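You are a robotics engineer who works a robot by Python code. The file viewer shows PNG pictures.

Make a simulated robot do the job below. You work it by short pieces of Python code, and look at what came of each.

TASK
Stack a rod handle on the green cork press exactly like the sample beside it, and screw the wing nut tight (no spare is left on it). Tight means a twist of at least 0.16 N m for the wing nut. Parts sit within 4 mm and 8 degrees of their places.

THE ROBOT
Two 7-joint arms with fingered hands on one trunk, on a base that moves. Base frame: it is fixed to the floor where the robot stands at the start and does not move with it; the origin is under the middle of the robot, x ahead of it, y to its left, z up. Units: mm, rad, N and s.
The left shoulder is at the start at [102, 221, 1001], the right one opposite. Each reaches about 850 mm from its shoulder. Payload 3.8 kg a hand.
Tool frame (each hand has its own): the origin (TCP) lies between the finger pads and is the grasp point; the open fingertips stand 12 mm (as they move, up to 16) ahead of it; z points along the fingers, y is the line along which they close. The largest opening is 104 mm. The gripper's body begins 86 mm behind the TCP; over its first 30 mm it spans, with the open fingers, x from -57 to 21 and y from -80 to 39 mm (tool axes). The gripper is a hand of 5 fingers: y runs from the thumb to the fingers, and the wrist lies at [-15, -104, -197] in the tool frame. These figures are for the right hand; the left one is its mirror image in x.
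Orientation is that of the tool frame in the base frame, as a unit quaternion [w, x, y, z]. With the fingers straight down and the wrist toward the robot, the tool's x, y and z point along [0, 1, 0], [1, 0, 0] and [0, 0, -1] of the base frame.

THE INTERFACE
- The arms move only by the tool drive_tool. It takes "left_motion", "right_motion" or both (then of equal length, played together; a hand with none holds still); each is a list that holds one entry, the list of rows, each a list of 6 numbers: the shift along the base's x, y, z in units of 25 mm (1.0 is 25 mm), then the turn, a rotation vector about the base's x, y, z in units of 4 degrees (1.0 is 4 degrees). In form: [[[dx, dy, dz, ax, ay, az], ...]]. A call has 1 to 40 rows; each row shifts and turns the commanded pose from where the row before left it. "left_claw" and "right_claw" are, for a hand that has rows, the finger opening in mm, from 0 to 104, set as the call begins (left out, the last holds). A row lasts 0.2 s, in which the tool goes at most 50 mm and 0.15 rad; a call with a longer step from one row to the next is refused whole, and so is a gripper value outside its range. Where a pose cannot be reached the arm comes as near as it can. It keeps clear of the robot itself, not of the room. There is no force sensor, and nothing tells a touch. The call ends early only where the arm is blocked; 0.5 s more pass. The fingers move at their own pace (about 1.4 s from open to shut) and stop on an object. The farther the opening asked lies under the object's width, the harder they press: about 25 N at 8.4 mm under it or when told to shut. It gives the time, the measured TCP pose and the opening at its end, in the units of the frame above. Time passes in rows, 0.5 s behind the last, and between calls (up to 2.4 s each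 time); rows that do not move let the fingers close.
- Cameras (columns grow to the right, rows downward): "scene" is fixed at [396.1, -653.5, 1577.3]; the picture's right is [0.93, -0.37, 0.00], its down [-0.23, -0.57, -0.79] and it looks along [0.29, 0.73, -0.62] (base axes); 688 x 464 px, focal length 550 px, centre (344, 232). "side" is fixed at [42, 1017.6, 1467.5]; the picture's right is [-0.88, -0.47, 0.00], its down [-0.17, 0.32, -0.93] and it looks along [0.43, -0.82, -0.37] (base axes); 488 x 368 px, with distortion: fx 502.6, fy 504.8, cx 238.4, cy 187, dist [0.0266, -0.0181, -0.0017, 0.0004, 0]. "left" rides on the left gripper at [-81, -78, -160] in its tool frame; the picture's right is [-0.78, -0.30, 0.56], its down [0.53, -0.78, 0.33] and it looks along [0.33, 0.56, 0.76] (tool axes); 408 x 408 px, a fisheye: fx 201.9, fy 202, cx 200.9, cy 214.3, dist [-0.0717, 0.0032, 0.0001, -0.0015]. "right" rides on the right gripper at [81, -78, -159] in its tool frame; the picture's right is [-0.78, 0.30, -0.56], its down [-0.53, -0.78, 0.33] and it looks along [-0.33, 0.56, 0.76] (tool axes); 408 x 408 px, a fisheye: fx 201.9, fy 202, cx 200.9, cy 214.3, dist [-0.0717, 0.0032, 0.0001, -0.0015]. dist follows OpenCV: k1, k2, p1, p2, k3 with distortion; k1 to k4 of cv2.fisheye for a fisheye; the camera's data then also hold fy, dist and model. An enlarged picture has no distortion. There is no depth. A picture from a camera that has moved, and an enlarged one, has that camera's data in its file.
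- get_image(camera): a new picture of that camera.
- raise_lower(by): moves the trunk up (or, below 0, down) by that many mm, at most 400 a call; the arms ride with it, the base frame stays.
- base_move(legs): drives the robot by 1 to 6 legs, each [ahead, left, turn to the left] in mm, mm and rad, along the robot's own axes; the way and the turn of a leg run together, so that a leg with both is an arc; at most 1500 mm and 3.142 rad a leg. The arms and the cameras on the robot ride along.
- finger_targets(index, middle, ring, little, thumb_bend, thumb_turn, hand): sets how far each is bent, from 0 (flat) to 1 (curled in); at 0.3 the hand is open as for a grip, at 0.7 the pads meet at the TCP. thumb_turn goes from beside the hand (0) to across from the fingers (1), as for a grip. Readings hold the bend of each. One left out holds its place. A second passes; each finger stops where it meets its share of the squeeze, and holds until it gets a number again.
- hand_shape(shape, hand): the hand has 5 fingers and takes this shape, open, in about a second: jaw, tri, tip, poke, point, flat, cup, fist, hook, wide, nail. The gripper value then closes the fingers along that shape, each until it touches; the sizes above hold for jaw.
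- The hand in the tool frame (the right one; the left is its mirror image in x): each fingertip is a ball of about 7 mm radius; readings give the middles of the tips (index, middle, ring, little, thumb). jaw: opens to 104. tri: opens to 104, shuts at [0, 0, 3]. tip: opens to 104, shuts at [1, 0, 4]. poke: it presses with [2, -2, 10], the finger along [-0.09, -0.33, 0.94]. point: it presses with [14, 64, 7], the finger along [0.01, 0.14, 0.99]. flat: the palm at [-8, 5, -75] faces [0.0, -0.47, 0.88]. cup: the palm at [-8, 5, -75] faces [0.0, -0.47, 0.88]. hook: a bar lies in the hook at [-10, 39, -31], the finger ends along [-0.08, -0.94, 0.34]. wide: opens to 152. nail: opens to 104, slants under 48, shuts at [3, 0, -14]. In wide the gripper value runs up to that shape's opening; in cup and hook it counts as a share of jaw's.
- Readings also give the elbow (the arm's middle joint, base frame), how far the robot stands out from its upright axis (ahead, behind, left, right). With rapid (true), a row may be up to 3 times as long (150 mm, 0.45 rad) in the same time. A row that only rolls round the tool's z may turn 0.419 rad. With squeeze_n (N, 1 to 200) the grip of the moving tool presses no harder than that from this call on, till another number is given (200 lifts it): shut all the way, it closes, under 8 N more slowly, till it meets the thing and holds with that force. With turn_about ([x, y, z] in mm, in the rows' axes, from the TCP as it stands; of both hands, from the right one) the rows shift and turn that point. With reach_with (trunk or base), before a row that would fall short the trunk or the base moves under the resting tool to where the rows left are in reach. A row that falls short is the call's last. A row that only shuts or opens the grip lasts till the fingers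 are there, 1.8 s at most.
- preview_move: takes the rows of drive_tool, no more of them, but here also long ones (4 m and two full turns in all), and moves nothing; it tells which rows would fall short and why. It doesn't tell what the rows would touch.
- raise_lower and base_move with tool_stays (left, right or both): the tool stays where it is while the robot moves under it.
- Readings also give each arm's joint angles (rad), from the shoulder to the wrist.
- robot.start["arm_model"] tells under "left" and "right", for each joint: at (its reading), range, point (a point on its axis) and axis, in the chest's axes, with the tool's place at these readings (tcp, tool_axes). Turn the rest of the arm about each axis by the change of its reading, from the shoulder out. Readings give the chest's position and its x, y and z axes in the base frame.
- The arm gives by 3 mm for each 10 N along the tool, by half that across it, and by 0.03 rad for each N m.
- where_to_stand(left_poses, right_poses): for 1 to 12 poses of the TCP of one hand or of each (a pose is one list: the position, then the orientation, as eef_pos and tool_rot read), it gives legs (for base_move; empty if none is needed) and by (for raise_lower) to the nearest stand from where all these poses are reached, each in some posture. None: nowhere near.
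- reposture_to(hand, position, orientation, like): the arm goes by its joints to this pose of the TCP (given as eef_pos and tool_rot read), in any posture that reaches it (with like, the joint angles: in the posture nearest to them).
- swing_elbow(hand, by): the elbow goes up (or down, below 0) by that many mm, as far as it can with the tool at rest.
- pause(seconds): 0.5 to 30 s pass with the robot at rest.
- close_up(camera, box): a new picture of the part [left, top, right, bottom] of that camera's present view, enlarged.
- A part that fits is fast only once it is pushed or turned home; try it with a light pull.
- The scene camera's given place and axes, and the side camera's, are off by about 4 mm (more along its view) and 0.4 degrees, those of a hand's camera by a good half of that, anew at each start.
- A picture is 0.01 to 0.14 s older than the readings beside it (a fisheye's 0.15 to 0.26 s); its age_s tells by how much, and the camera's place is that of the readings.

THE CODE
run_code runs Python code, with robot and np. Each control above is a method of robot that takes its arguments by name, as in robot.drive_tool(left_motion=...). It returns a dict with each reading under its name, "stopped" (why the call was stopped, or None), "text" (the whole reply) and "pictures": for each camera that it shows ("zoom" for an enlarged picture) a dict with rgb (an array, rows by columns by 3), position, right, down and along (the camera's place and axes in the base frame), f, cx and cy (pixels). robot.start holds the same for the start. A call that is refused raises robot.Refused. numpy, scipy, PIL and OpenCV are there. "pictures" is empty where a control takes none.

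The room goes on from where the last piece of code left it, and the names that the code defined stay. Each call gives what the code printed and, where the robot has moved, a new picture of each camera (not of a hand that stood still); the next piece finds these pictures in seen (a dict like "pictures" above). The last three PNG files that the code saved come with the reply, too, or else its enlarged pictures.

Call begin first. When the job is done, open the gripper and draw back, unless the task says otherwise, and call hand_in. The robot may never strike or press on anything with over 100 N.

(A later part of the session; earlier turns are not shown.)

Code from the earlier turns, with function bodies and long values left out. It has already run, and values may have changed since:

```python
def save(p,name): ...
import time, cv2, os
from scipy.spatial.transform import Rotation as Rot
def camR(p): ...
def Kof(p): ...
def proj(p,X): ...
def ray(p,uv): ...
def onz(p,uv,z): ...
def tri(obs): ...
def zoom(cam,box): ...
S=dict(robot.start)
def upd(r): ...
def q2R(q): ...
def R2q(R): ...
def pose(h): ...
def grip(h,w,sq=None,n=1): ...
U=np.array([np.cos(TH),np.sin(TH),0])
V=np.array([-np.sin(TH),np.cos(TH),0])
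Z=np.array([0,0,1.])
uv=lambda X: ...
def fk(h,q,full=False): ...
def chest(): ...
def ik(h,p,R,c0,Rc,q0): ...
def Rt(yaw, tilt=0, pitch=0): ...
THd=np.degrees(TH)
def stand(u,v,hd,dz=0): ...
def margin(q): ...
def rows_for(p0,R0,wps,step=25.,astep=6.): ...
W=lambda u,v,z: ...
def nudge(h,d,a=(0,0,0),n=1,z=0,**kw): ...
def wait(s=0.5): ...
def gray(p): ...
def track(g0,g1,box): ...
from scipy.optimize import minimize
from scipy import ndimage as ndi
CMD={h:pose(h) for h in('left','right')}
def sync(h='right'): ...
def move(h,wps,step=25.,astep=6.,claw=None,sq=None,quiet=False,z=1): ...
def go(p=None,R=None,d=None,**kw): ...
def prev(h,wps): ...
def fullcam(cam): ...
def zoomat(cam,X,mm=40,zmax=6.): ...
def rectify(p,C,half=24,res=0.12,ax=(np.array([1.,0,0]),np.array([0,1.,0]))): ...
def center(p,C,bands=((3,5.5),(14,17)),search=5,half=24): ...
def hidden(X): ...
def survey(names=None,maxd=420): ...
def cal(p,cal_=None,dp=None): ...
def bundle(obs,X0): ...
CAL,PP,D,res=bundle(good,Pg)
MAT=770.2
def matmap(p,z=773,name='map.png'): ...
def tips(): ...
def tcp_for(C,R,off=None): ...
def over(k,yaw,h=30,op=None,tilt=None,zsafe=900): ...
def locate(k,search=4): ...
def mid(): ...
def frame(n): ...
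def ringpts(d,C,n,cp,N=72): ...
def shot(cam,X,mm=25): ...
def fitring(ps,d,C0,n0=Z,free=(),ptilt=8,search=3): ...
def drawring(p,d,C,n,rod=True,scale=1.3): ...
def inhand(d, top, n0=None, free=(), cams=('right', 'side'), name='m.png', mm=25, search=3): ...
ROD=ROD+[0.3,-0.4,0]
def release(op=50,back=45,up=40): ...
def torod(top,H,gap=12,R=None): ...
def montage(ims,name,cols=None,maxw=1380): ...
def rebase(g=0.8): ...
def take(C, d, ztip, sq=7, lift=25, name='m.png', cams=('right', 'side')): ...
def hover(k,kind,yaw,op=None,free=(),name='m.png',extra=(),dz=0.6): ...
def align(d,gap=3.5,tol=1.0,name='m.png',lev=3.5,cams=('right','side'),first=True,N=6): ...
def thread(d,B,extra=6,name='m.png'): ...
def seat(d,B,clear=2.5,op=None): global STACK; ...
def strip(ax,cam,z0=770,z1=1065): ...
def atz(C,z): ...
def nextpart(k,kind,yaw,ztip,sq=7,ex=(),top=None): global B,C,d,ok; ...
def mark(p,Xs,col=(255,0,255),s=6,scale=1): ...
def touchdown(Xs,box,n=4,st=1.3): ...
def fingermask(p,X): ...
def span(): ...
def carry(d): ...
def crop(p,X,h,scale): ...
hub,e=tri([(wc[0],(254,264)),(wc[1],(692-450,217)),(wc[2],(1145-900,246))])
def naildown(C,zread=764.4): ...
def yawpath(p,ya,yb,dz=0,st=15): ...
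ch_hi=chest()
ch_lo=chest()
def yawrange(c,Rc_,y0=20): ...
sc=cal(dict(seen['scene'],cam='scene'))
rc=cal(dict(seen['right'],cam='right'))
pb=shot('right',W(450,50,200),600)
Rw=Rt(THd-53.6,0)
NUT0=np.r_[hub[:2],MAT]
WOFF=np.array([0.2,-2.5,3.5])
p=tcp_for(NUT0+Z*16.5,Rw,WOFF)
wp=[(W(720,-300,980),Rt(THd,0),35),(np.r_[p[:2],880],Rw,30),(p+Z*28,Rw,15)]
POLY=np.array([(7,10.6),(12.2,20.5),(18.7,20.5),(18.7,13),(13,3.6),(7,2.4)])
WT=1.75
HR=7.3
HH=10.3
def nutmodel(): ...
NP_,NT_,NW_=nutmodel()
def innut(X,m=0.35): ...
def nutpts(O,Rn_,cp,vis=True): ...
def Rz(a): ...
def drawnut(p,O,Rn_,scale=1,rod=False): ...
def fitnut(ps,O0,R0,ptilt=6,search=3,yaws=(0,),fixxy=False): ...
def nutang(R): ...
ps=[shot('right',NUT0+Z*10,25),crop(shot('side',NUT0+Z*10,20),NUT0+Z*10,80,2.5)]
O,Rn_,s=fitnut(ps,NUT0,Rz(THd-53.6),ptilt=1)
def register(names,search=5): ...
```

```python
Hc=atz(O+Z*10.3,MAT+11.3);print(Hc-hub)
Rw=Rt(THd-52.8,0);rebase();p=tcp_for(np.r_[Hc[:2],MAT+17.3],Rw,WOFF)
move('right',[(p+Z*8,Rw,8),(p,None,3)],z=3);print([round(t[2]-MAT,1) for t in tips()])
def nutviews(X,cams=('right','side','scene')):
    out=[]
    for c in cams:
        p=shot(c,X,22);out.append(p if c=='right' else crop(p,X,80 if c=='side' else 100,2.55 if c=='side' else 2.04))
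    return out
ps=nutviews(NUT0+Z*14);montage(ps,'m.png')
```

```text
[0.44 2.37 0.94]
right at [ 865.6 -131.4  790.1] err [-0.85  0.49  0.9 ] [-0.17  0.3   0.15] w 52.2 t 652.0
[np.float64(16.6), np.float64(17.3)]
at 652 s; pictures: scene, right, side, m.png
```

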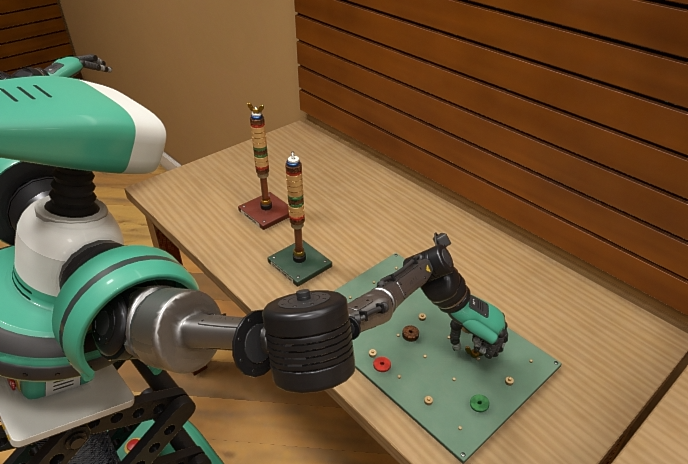

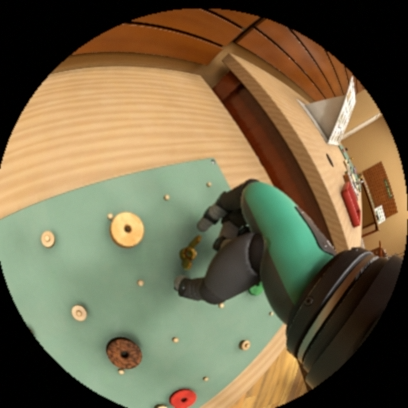

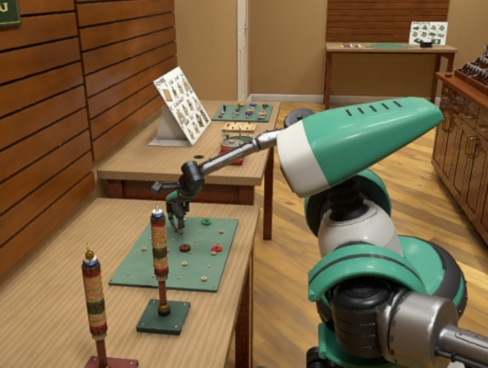

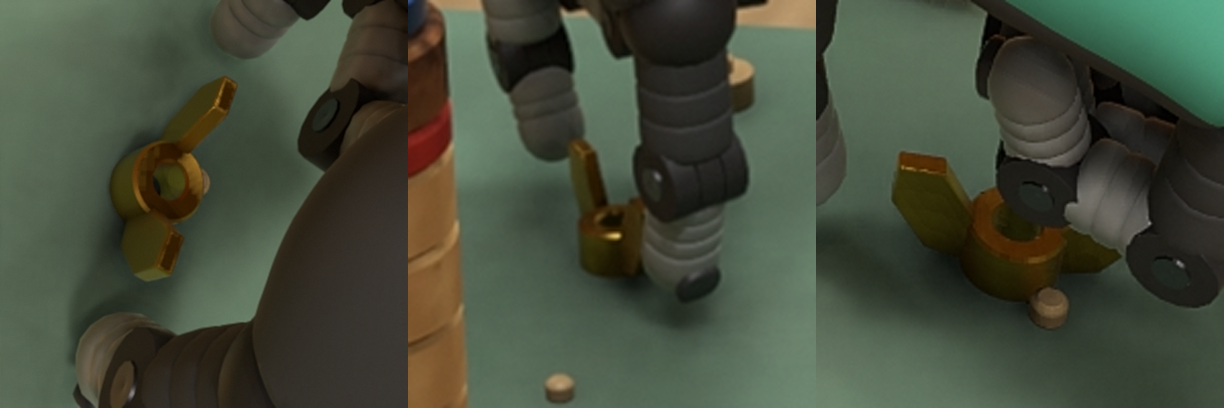

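```python
t0_,R0_=pose('right');NUT={'O':R0_.T@(Hc-Z*10.3-t0_),'R':R0_.T@Rz(THd-52.8)}
r=grip('right',0,sq=8,n=3);print(span(),r['right_fingertips'])
move('right',[(CMD['right'][0]+Z*8,None,4),(CMD['right'][0]+Z*25,None,8)],z=4);print(span())
def nutinhand(cams=('right','side'),name='m.png',search=3,show=('right','side'),ptilt=6,upd_=True):
    t,R=pose('right');O0=t+R@NUT['O'];R0=R@NUT['R'];al=list(dict.fromkeys(list(cams)+list(show)));ps=dict(zip(al,nutviews(O0+Z*10,al)))
    O,Rn_,s=fitnut([ps[c] for c in cams],O0,R0,search=search,ptilt=ptilt)
    if upd_: NUT.update(O=R.T@(O-t),R=R.T@Rn_)
    print('score %.2f'%s,'moved',O-O0,'tilt',np.degrees(Rn_[:2,2]),'ang',round(nutang(Rn_),1),'bottom-rod',O-ROD)
    if name: montage([drawnut(ps[c],O,Rn_,1.25 if len(al)<3 else 1.1,True) for c in al],name)
    return O,Rn_
O,Rn_=nutinhand(cams=('right',),show=('side','scene'))
```

```text
33.3 [[0.4, 22.9, 3.7], [-9.6, -4.0, -55.8], [-25.1, -5.6, -65.0], [-35.5, -7.4, -69.4], [-0.1, -24.4, 3.5]]
right at [ 864.  -130.3  815.1] err [ 0.75 -0.61  0.9 ] [-0.17  0.3   0.15] w 31.8 t 656.1
33.3
score 0.54 moved [ 0.43 -1.6  -2.83] tilt [1.43 0.16] ang -53.2 bottom-rod [ 216.98 -366.51 -254.23]
at 656 s; pictures: scene, right, side, m.png
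```

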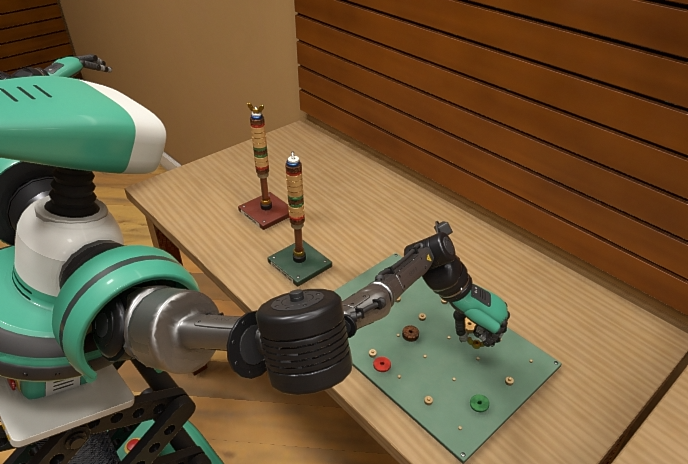

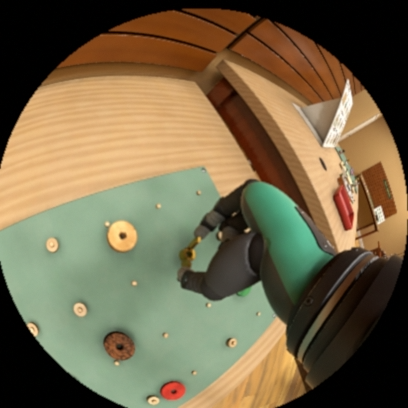

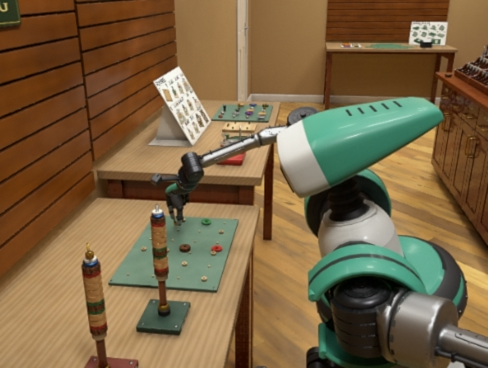

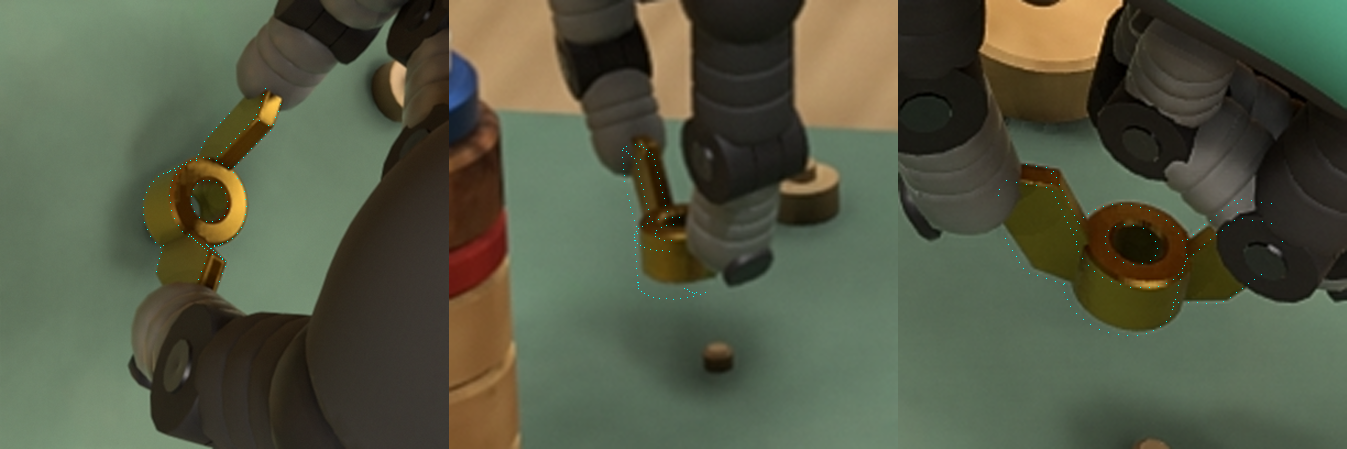

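```python
move('right',[(W(720,-440,860),Rt(THd+10,0),15)],astep=4,z=3)
print('before',register(['cork5','burl1','red3']))
r=upd(robot.base_move(legs=[[0,230,0]]));print(r['text']);wait(1)
sync('right');sync('left');print(span(),np.degrees(Rot.from_matrix(pose('right')[1]@Rt(THd+10,0).T).as_rotvec()))
O,Rn_=nutinhand(cams=('right',),show=('side','scene'),upd_=False)
```

```text
right at [ 829.7 -163.5  860.1] err [-1.66  1.17 -0.1 ] [-0.4   0.23  0.08] w 31.8 t 660.0
cork5 seen off by [1.56 0.04 0.  ] [ 3.5  15.85] 6.7
burl1 seen off by [1.38 0.   0.  ] [ 3.75 16.35] 3.3
red3 seen off by [1.31 0.37 0.  ] [ 3.25 16.1 ] 4.9
before [1.36 0.09 0.2 ]
t: 662.2
left_eef_pos: [217.1, 1024.5, 996.9]
left_tool_rot: [0.144, 0.391, 0.855, 0.309]
left_width: 103.6
left_shape: jaw
left_bend: [0.3, 0.3, 0.3, 0.3, 0.3, 0.97]
left_fingertips: [[-5.9, 57.7, 3.1], [10.5, 58.8, 4.4], [28.3, 59.8, 0.6], [42.6, 57.6, -18.6], [-0.2, -58.1, 2.5]]
left_joint angles: [1.696, 2.55, -1.258, 2.182, 1.768, -0.291, 0.059]
left_elbow: [-182.0, 670.2, 1057.3]
right_eef_pos: [747.5, 59.1, 861.3]
right_tool_rot: [0.0, 0.497, 0.868, 0.002]
right_width: 31.8
right_shape: tip
right_bend: [0.57, 1.0, 1.0, 1.0, 0.57, 1.0]
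right_fingertips: [[0.4, 22.9, 3.7], [-8.9, -2.5, -59.1], [-25.3, -4.3, -65.4], [-36.6, -5.8, -71.0], [-0.1, -24.4, 3.5]]
right_joint angles: [0.318, 1.337, 0.37, 1.689, 1.456, -1.299, -0.131]
right_elbow: [371.2, -101.3, 944.7]
trunk travel left (down, up): [-100.0, 356.0]
robot x, y, heading: [69.9, 327.9, 0.356]
stands out: [584.0, 350.0, 660.0, 566.0]
chest position: [130.6, 352.5, 1013.7]
chest axes: [[0.8858, 0.3318, -0.3245], [-0.3511, 0.9363, -0.0009], [0.3035, 0.1148, 0.9459]]
33.3 [ 0.2  -0.11  0.07]
score 0.57 moved [ 1.54  0.49 -2.82] tilt [3.34 1.56] ang 8.9 bottom-rod [ 102.84 -181.84 -212.15]
at 663 s; pictures: scene, right, left, side, m.png
```

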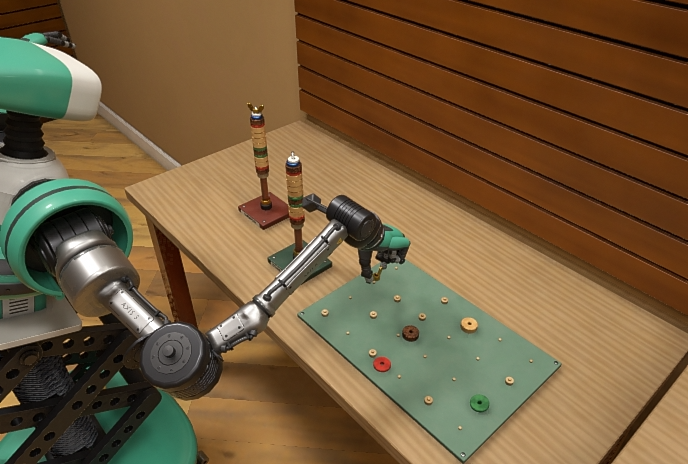

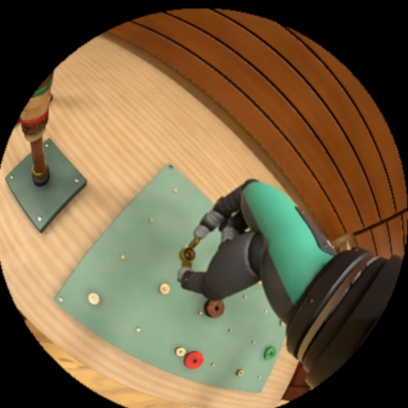

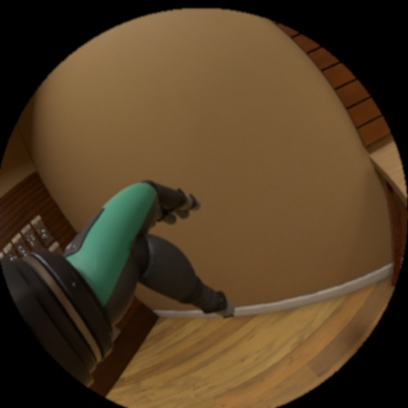

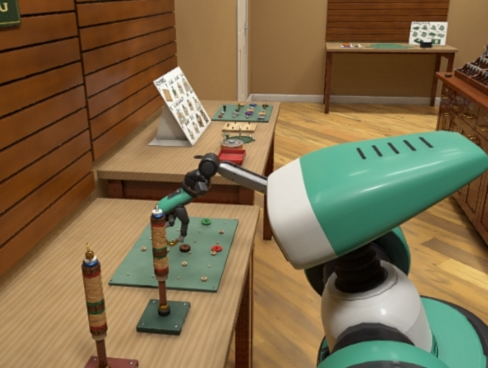

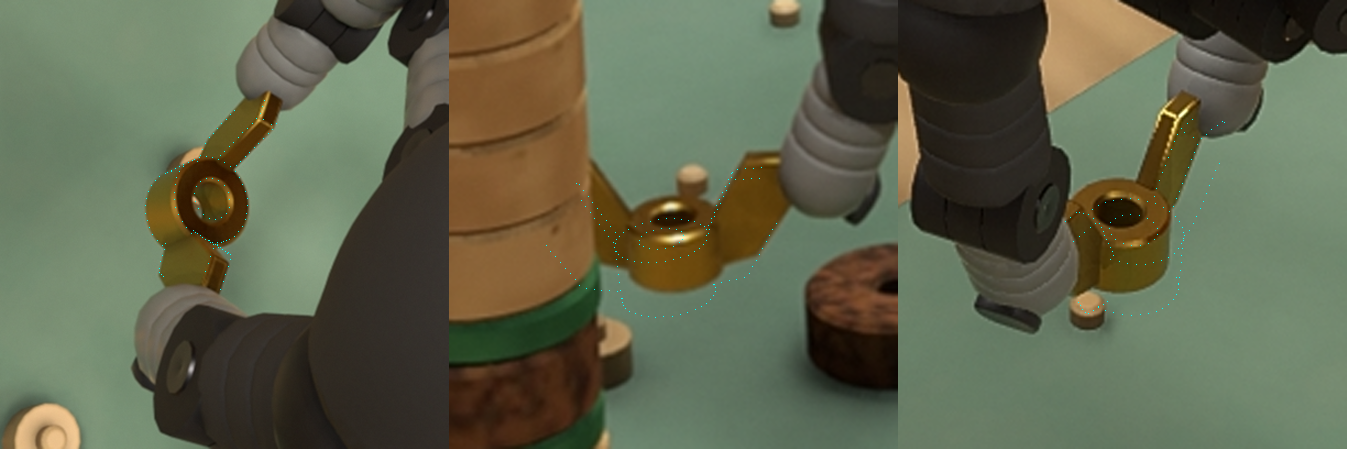

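```python
CMD['right']=(CMD['right'][0],Rt(THd+10,0))
NUT['O']=np.array([0.3,-2.3,19.3])
def nutpose(yaw,dz,corr=(0,0,0)):
    R=Rt(THd+yaw,0);return (ROD+Z*dz+np.array(corr)-R@NUT['O'],R)
wp=[(W(720,-190,1100),Rt(THd+20,0),20),(nutpose(20,30)[0],None,15),(nutpose(20,14)[0],None,6)]
print(prev('right',wp+[nutpose(y,14) for y in list(range(35,111,15))+list(range(95,-86,-15))]))
move('right',wp,z=4)
O,Rn_=nutinhand(cams=('right','side','scene'))
print(NUT)
```

```text
Traceback (most recent call last):
  File "code97", line 7, in <module>
    print(prev('right',wp+[nutpose(y,14) for y in list(range(35,111,15))+list(range(95,-86,-15))]))
          ~~~~^^^^^^^^^^^^^^^^^^^^^^^^^^^^^^^^^^^^^^^^^^^^^^^^^^^^^^^^^^^^^^^^^^^^^^^^^^^^^^^^^^^^
  File "code17", line 28, in prev
    return robot.preview_move(**{h+'_motion':[rows]})['text'].split('fingertips')[0]
           ~~~~~~~~~~~~~~~~~~^^^^^^^^^^^^^^^^^^^^^^^^
Refused: the rows must be a list of 1 to 40 entries
at 663 s; pictures: none, as the robot has not moved
```

```python
print(prev('right',wp))
move('right',wp,z=4)
O,Rn_=nutinhand(cams=('right','side','scene'))
print(NUT)
print(prev('right',[nutpose(y,14) for y in list(range(31,109,11))+list(range(97,-91,-11))]))
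```

```text
every row is in reach
right 
right at [ 646.9  239.2 1081.7] err [-0.35 -1.34 -0.8 ] [-0.36  0.04  0.24] w 31.6 t 669.9
score 1.54 moved [-0.23 -1.96 -1.73] tilt [ 1.52 -1.02] ang 19.7 bottom-rod [ 0.13 -0.49 13.06]
{'O': array([-1.06, -3.75, 21.02]), 'R': array([[-0.  ,  1.  , -0.03],
       [ 1.  ,  0.  ,  0.01],
       [ 0.01, -0.03, -1.  ]])}
every row is in reach
right
at 670 s; pictures: scene, right, side, m.png
```

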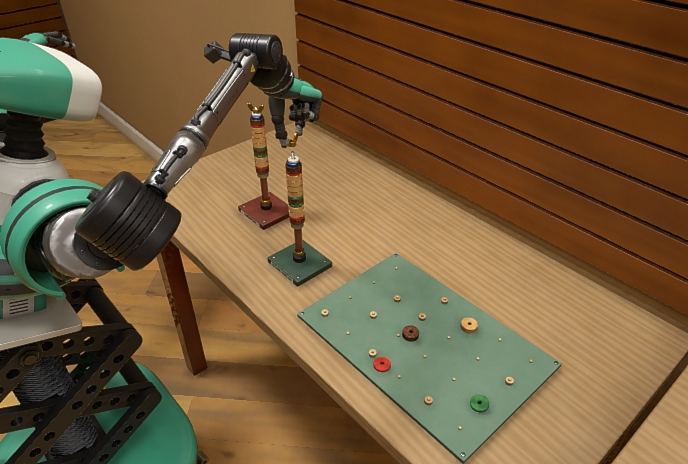

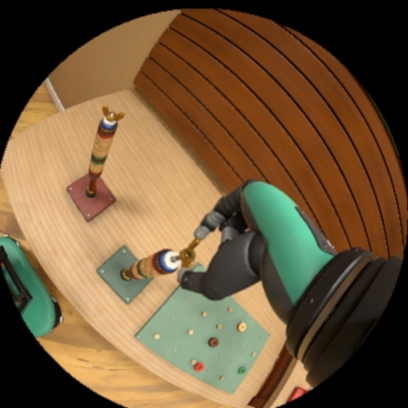

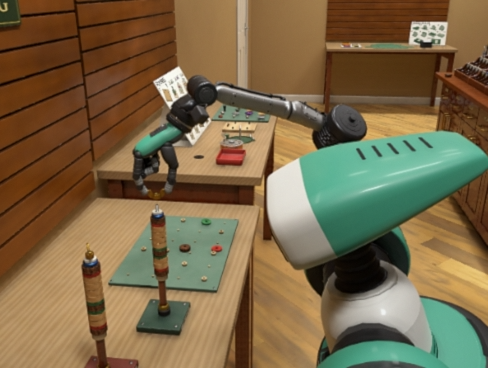

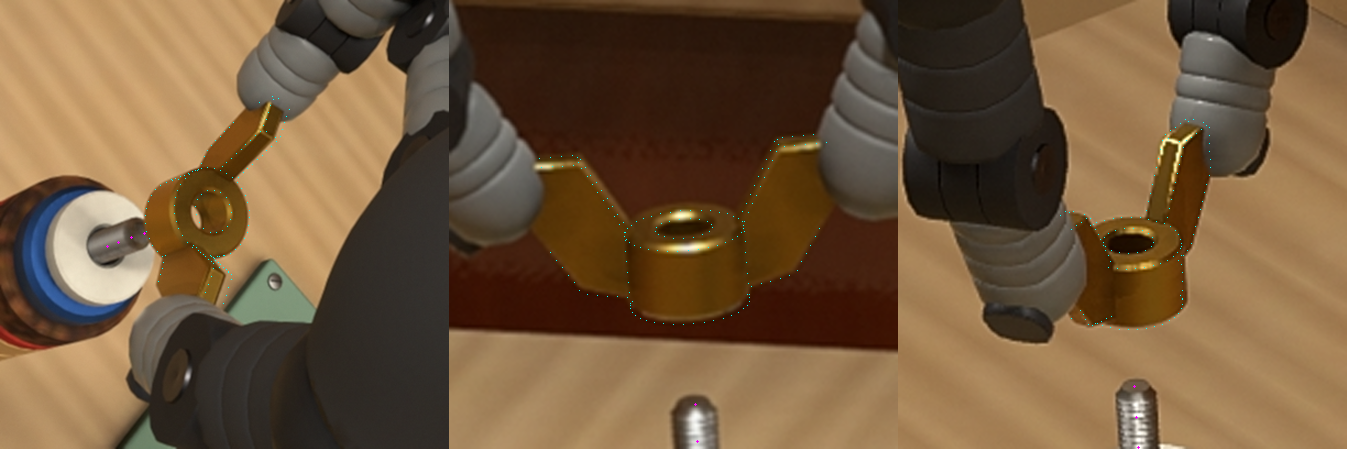

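```python
NO=NUT['O'].copy()
def nutpose(yaw,dz,corr=(0,0,0)):
    R=Rt(THd+yaw,0);return (ROD+Z*dz+np.array(corr)-R@NO,R)
def sweep(ya,yb,dza,dzb,corr=lambda y:np.zeros(3),st=6,z=3,**kw):
    n=int(np.ceil(abs(ya-yb)/st));wp=[]
    for i in range(1,n+1):
        y=ya+(yb-ya)*i/n;wp.append(nutpose(y,dza+(dzb-dza)*i/n,corr(y)))
    return move('right',wp,astep=st+1,step=30,z=z,quiet=True,**kw)
sweep(20,105,13,10)
DRY={};ims=[];y0=105
for y in(100,55,10,-35,-80):
    sweep(y0,y,10,10,z=4);y0=y
    t,R=pose('right');O0=t+R@NO;ps=nutviews(O0+Z*10)
    O,Rn_,s=fitnut(ps,O0,R@NUT['R'],ptilt=2);DRY[y]=O-ROD-Z*10
    print(y,'nut err',DRY[y],'read err',O0-ROD-Z*10,'tilt',np.degrees(Rn_[:2,2]),round(nutang(Rn_),1),round(s,2),S['right_joint angles'])
    ims.append(np.vstack([cv2.resize(drawnut(p,O,Rn_,1.25,True),(276,276),interpolation=cv2.INTER_AREA) for p in ps]))
montage(ims,'m.png')
```

```text
right at [ 642.3  241.6 1080.7] err [-0.73 -2.56 -2.08] [-0.18 -0.18 -0.3 ] w 31.6 t 673.6
right at [ 642.4  241.2 1081.2] err [-0.61 -1.9  -2.58] [-0.13 -0.39 -0.04] w 31.9 t 674.7
100 nut err [-2.47  0.97  2.16] read err [0.47 1.95 2.55] tilt [1.84 1.26] -77.7 1.49 [-0.271, 2.265, 0.911, 1.232, 2.73, -1.794, -1.318]
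55 nut err [-1.25  1.55 -0.26] read err [-0.87  0.92  0.96] tilt [ 1.55 -0.18] 54.0 1.09 [0.077, 2.093, 0.693, 1.599, 2.47, -1.354, -0.56]
10 nut err [1.6  1.86 0.46] read err [0.59 1.82 1.04] tilt [ 0.09 -0.62] 9.6 1.49 [0.372, 2.182, 0.463, 1.848, 2.105, -1.18, 0.351]
-35 nut err [2.54 0.33 0.99] read err [0.3  0.84 1.46] tilt [-1.06 -0.27] -36.2 1.45 [0.271, 2.367, 0.578, 1.866, 1.859, -1.456, 1.234]
-80 nut err [ 1.35 -0.25  0.56] read err [-0.25  0.91  1.85] tilt [-0.02 -0.75] -81.4 1.4 [0.038, 2.564, 0.695, 1.655, 1.902, -1.871, 1.913]
at 685 s; pictures: scene, right, side, m.png
```

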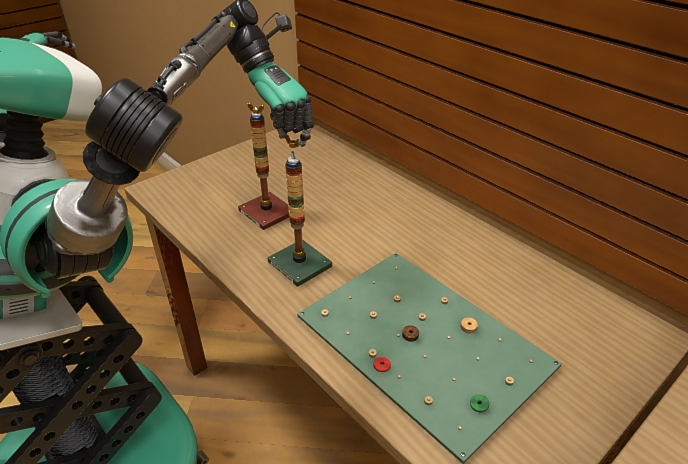

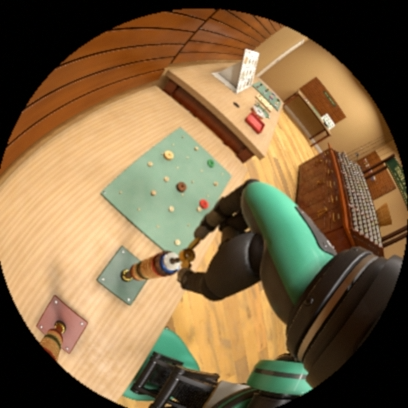

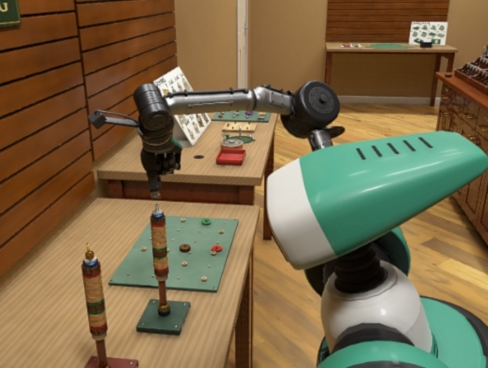

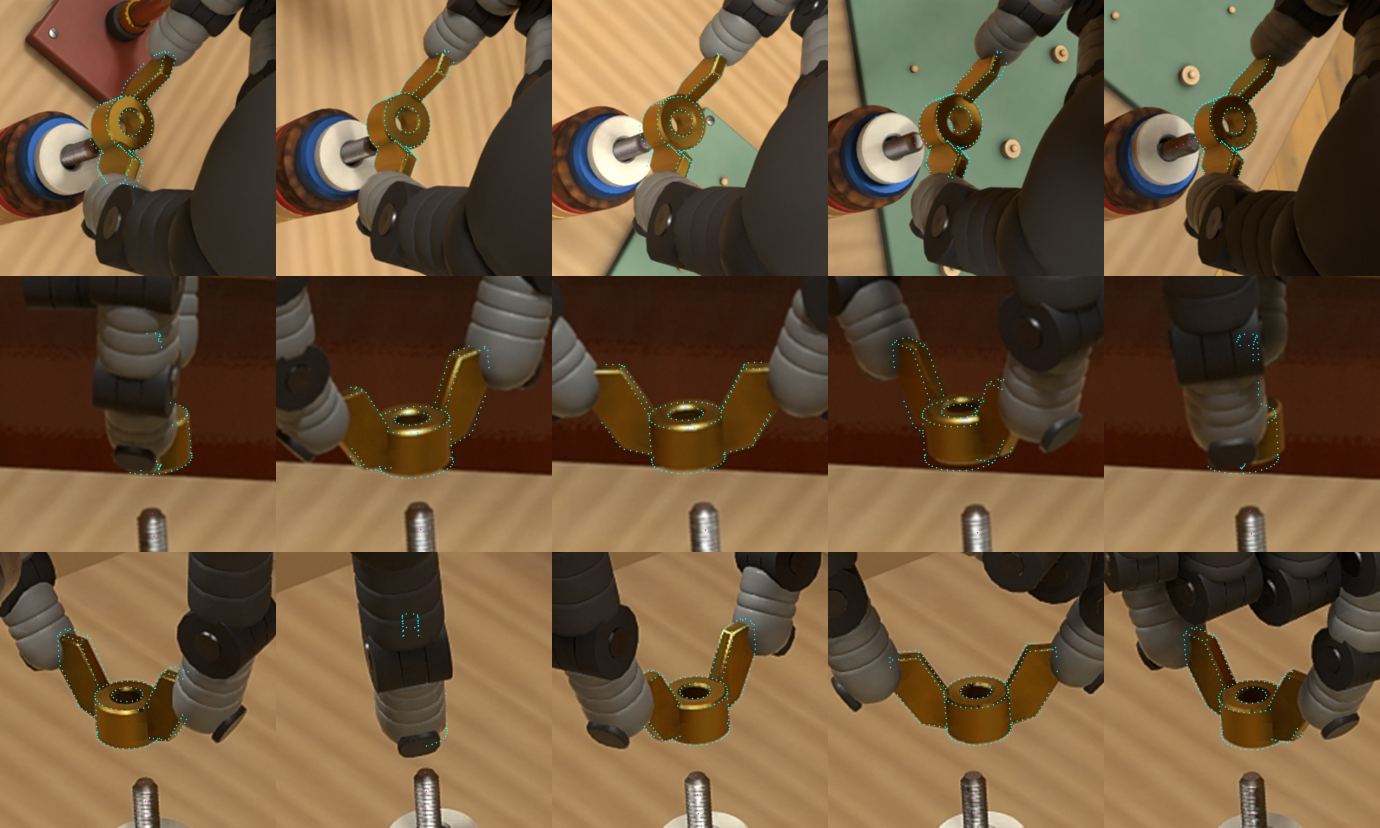

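```python
A=np.vstack([np.c_[np.eye(2),Rt(THd+y,0)[:2,:2]] for y in DRY]);b=np.concatenate([DRY[y][:2] for y in DRY])
x=np.linalg.lstsq(A,b,rcond=None)[0];print(x,(A@x-b).reshape(-1,2))
NO=NO+[x[2],x[3],0];CORR=np.array([-x[0],-x[1],-0.8])
cf=lambda y:CORR
sweep(-80,106,10,8,cf,st=10,z=0);sweep(106,102,8,4,cf,z=4)
def nutmeas(cams=('right','scene'),name='m.png',O0=None):
    t,R=pose('right');O0=t+R@NO if O0 is None else O0;al=('right','side','scene');ps=dict(zip(al,nutviews(O0+Z*8,al)))
    O,Rn_,s=fitnut([ps[c] for c in cams],O0,R@NUT['R'],ptilt=4)
    print('nut-rod',O-ROD,'tilt',np.degrees(Rn_[:2,2]),'ang',round(nutang(Rn_),1),'sc',round(s,2),'in tool',R.T@(O-t),'zerr',round(CMD['right'][0][2]-t[2],1))
    if name: montage([drawnut(ps[c],O,Rn_,1.1,True) for c in al],name)
    return O,Rn_
O,Rn_=nutmeas(('right','side','scene'))
```

```text
[-0.12 -0.06  1.2   1.84] [[ 0.39 -0.05]
 [ 0.43  0.47]
 [-0.74  0.05]
 [-0.58  0.31]
 [ 0.5  -0.78]]
Traceback (most recent call last):
  File "code100", line 6, in <module>
    sweep(-80,106,10,8,cf,st=10,z=0);sweep(106,102,8,4,cf,z=4)
    ~~~~~^^^^^^^^^^^^^^^^^^^^^^^^^^^
  File "code99", line 9, in sweep
    return move('right',wp,astep=st+1,step=30,z=z,quiet=True,**kw)
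  File "code17", line 13, in move
    r=upd(robot.drive_tool(**kw))
          ~~~~~~~~~~~~~~~~^^^^^^
Refused: row 1 steps farther than a row can; nothing moved
at 685 s; pictures: scene, side
```

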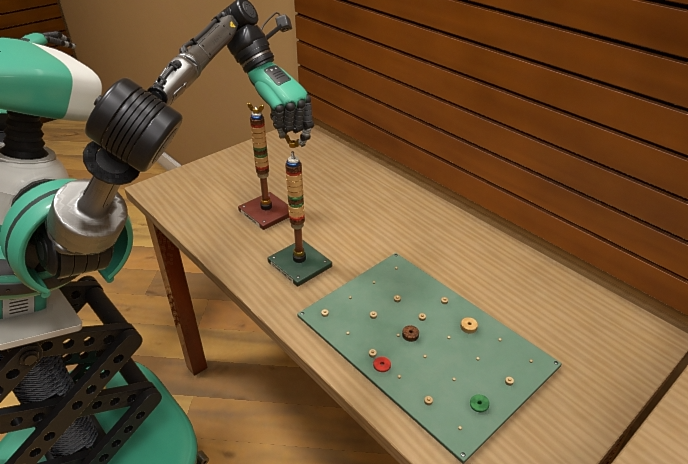

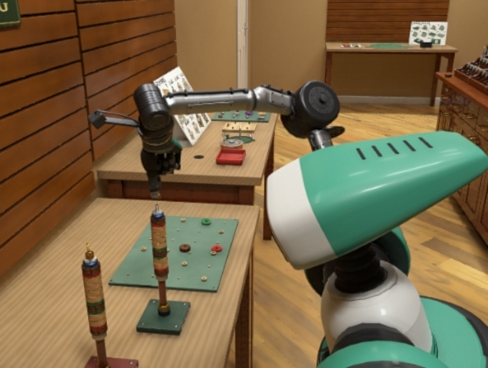

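```python
print(NO)
sweep(-80,106,10,8,cf,st=8,z=0);sweep(106,102,8,4,cf,z=4)
def nutmeas(cams=('right','scene'),name='m.png',O0=None):
    t,R=pose('right');O0=t+R@NO if O0 is None else O0;al=('right','side','scene');ps=dict(zip(al,nutviews(O0+Z*8,al)))
    O,Rn_,s=fitnut([ps[c] for c in cams],O0,R@NUT['R'],ptilt=4)
    print('nut-rod',O-ROD,'tilt',np.degrees(Rn_[:2,2]),'ang',round(nutang(Rn_),1),'sc',round(s,2),'in tool',R.T@(O-t),'zerr',round(CMD['right'][0][2]-t[2],1))
    if name: montage([drawnut(ps[c],O,Rn_,1.1,True) for c in al],name)
    return O,Rn_
O,Rn_=nutmeas(('right','side','scene'))
```

```text
[ 0.14 -1.91 21.02]
nut-rod [-0.41 -0.06  5.16] tilt [-2.24 -1.16] ang -76.9 sc 1.38 in tool [ 1.11 -2.25 20.63] zerr -1.6
at 691 s; pictures: scene, right, side, m.png
```

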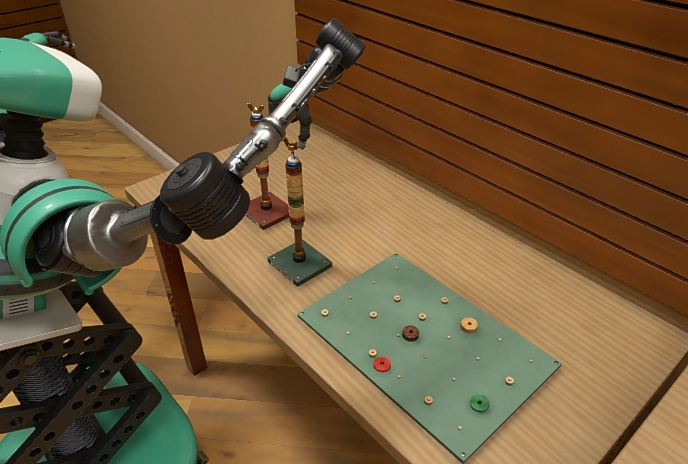

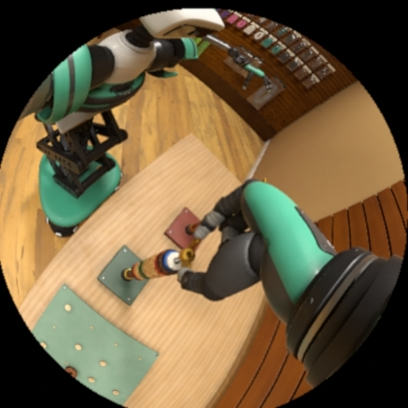

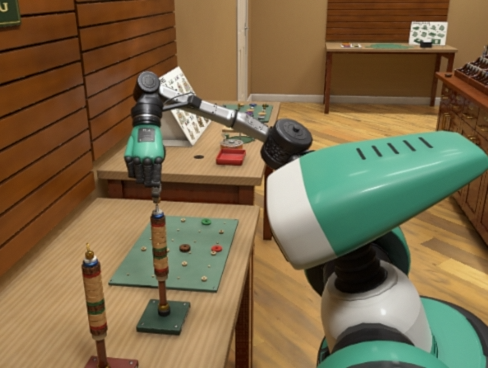

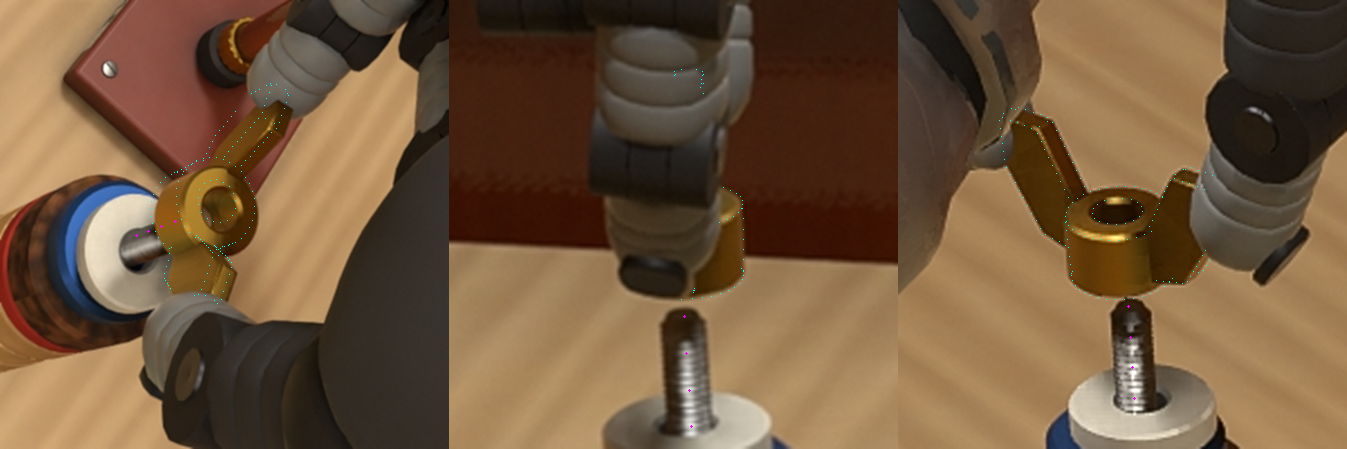

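```python
CORR=CORR+[0.4,0.1,0]
ims=[]
for dz in(0,-2,-3.5):
    move('right',[nutpose(102,dz,CORR)+(2,)],z=3,quiet=True)
    O,Rn_=nutmeas(('side','scene'),name=None);ims+=nutviews(ROD+Z*8,('side','scene'))
montage(ims[0::2]+ims[1::2],'m.png',3)
```

```text
nut-rod [0.45 0.16 0.8 ] tilt [-1.41 -1.4 ] ang -76.6 sc 1.13 in tool [ 1.41 -2.27 21.1 ] zerr -1.7
nut-rod [ 0.81  0.28 -1.76] tilt [-1.69 -0.92] ang -77.0 sc 1.16 in tool [ 1.08 -2.46 22.15] zerr -2.2
nut-rod [-0.18  0.64 -3.09] tilt [-0.63 -1.78] ang -76.7 sc 1.12 in tool [ 1.94 -2.31 21.49] zerr -1.7
at 694 s; pictures: scene, right, side, m.png
```

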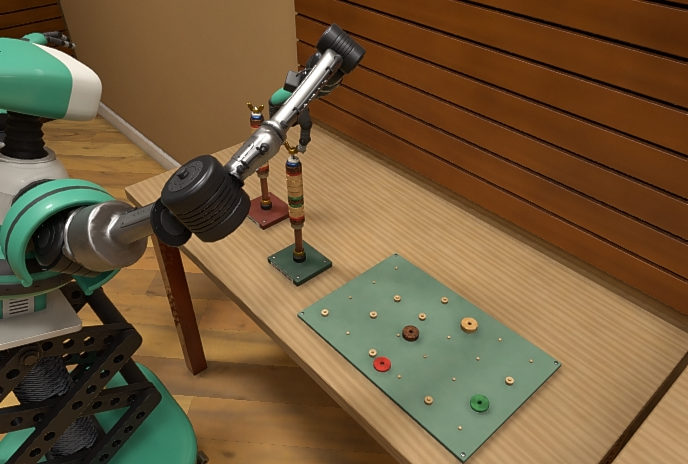

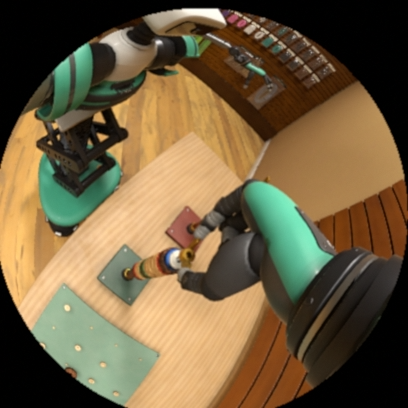

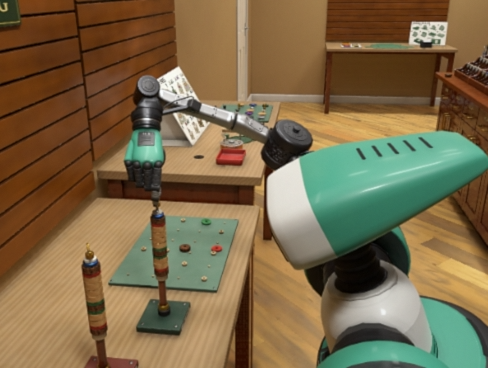

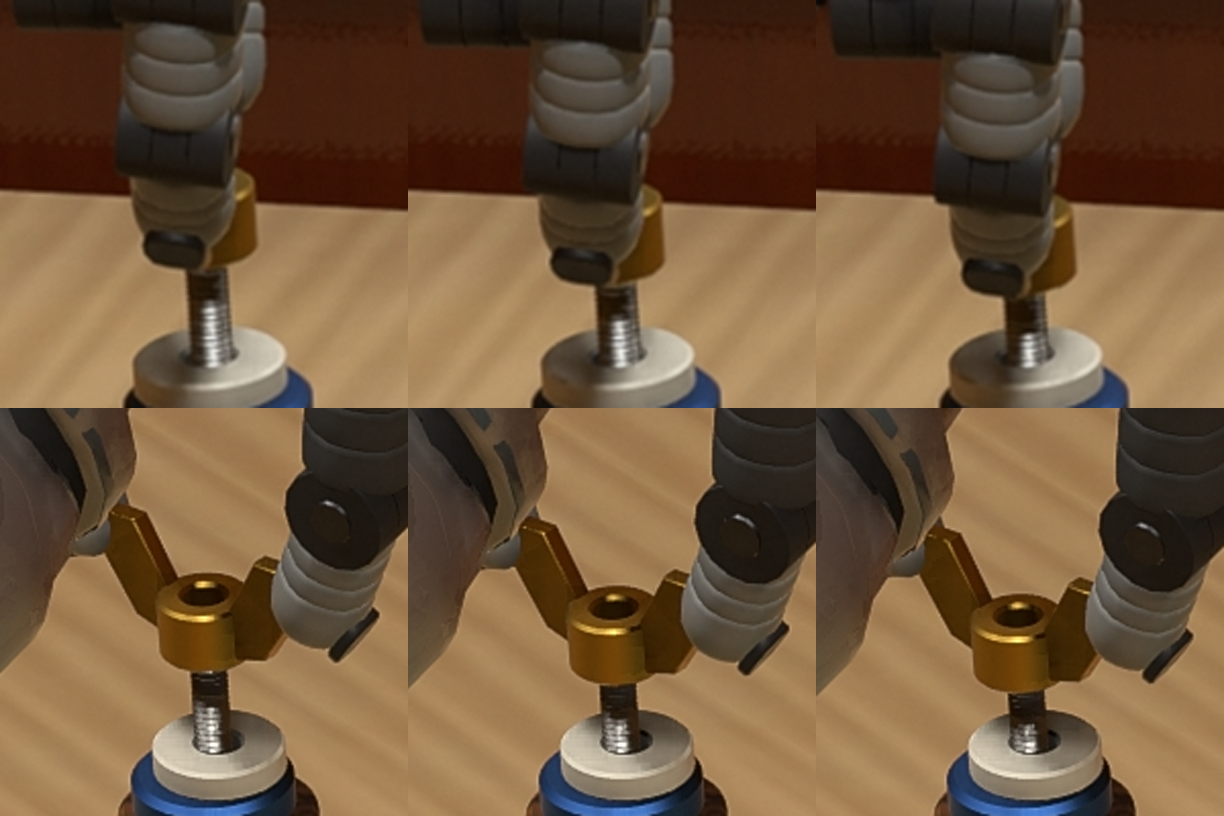

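```python
ims=[]
for dz in(-5,-6.3):
    move('right',[nutpose(102,dz,CORR)+(2,)],z=3,quiet=True)
    O,Rn_=nutmeas(('side','scene'),name=None);ims+=nutviews(ROD+Z*8,('scene',))
montage(ims,'m.png',3)
```

```text
nut-rod [-0.27 -0.   -4.6 ] tilt [-0.62 -1.76] ang -76.8 sc 1.14 in tool [ 1.08 -2.68 22.39] zerr -2.6
nut-rod [ 0.03  0.15 -6.06] tilt [-0.59 -1.78] ang -77.4 sc 1.05 in tool [ 1.45 -1.54 19.96] zerr 0.0
at 696 s; pictures: scene, side, m.png
```

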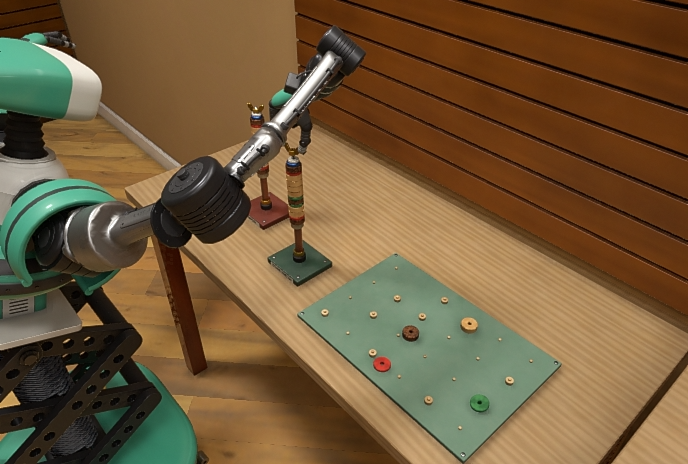

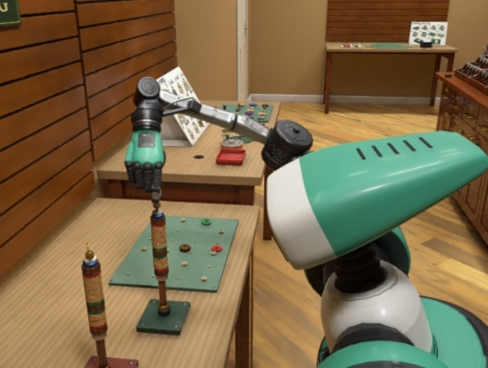

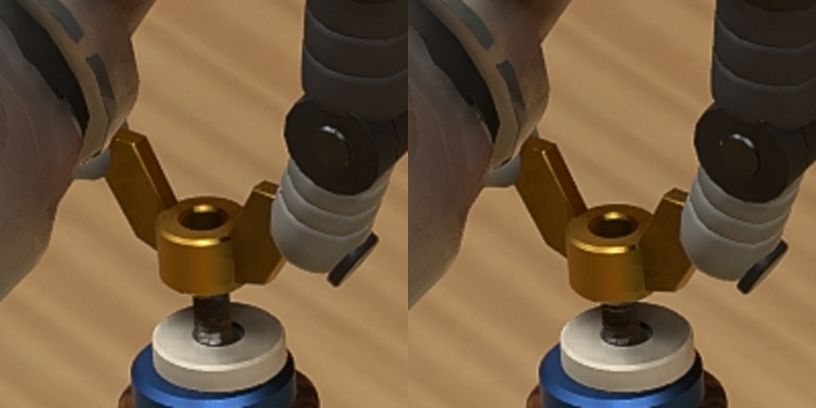

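```python
ims=[];last=O[2];dz=-6.3
for i in range(6):
    dz-=1.3
    move('right',[nutpose(102,dz,CORR)+(2,)],z=3,quiet=True)
    O,Rn_=nutmeas(('side','scene'),name=None,O0=np.r_[ROD[:2],last-0.7]);ims+=nutviews(ROD+Z*4,('scene',));print(dz)
    if (O[2]-ROD[2])-dz>1.5: break
    last=O[2]
montage(ims,'m.png',3)
```

```text
nut-rod [ 0.23  0.16 -7.53] tilt [-0.75 -1.88] ang -76.8 sc 1.06 in tool [ 2.15 -1.92 21.74] zerr -1.6
-7.6
right at [ 646.1  239.6 1061.4] err [-1.88 -1.15 -2.48] [-0.09 -0.5  -0.18] w 32.0 t 697.9
nut-rod [ 0.56  0.18 -7.91] tilt [-1.09 -1.71] ang -76.8 sc 1.05 in tool [ 2.17 -2.01 21.71] zerr -2.5
-8.9
nut-rod [ 0.52 -0.17 -8.95] tilt [-1.15 -1.03] ang -76.2 sc 1.01 in tool [ 1.69 -1.53 20.55] zerr -1.6
-10.200000000000001
nut-rod [ 0.54 -0.29 -9.02] tilt [-1.25 -0.4 ] ang -76.8 sc 1.02 in tool [ 1.66 -1.7  20.12] zerr -2.4
-11.500000000000002
at 700 s; pictures: scene, right, side, m.png
```

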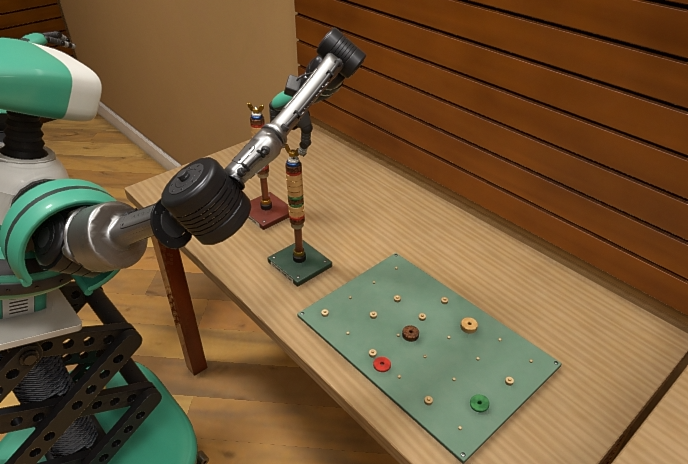

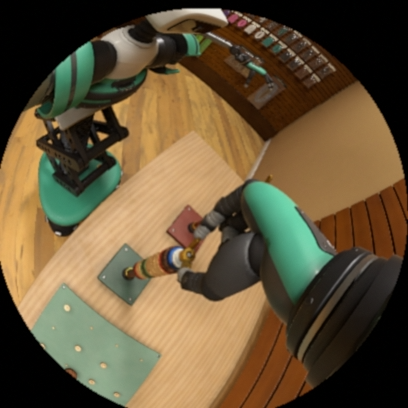

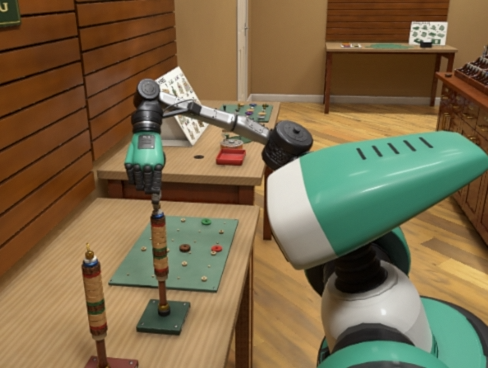

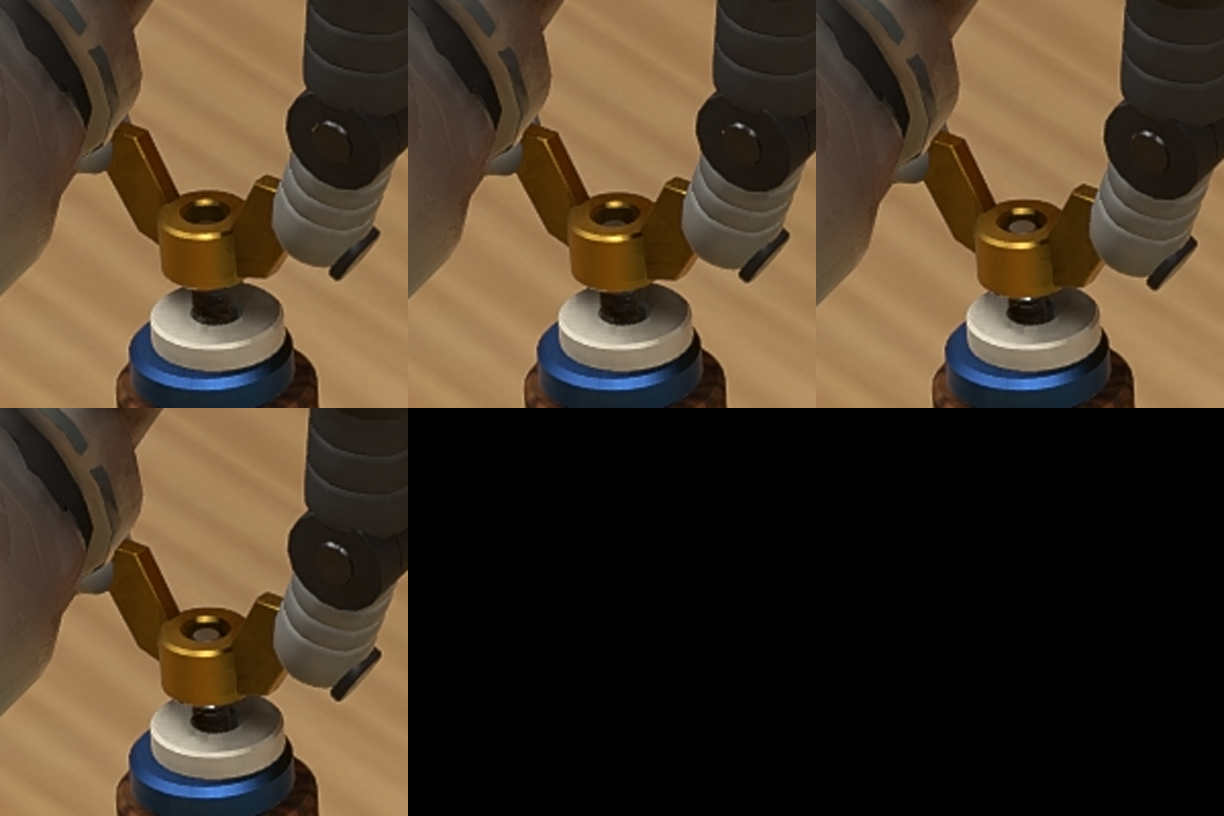

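```python
CORR=CORR-[0.3,0.1,0]
sweep(102,12,-11.3,-11.2,cf,st=6,z=3)
O,Rn_=nutmeas(('side','scene'),name='m0.png',O0=ROD-Z*9.3)
sweep(12,-78,-11.2,-11.5,cf,st=6,z=3)
O,Rn_=nutmeas(('side','scene'),O0=ROD-Z*9.6);print(span())
```

```text
nut-rod [ 0.19  0.03 -9.42] tilt [ 0.43 -0.94] ang 13.7 sc 1.1 in tool [-0.79 -2.97 20.19] zerr -1.8
nut-rod [ 0.48 -0.43 -9.45] tilt [-2.08 -1.13] ang -77.0 sc 0.92 in tool [-0.5  -0.24 20.44] zerr -2.3
34.0
at 707 s; pictures: scene, right, side, m0.png, m.png
```

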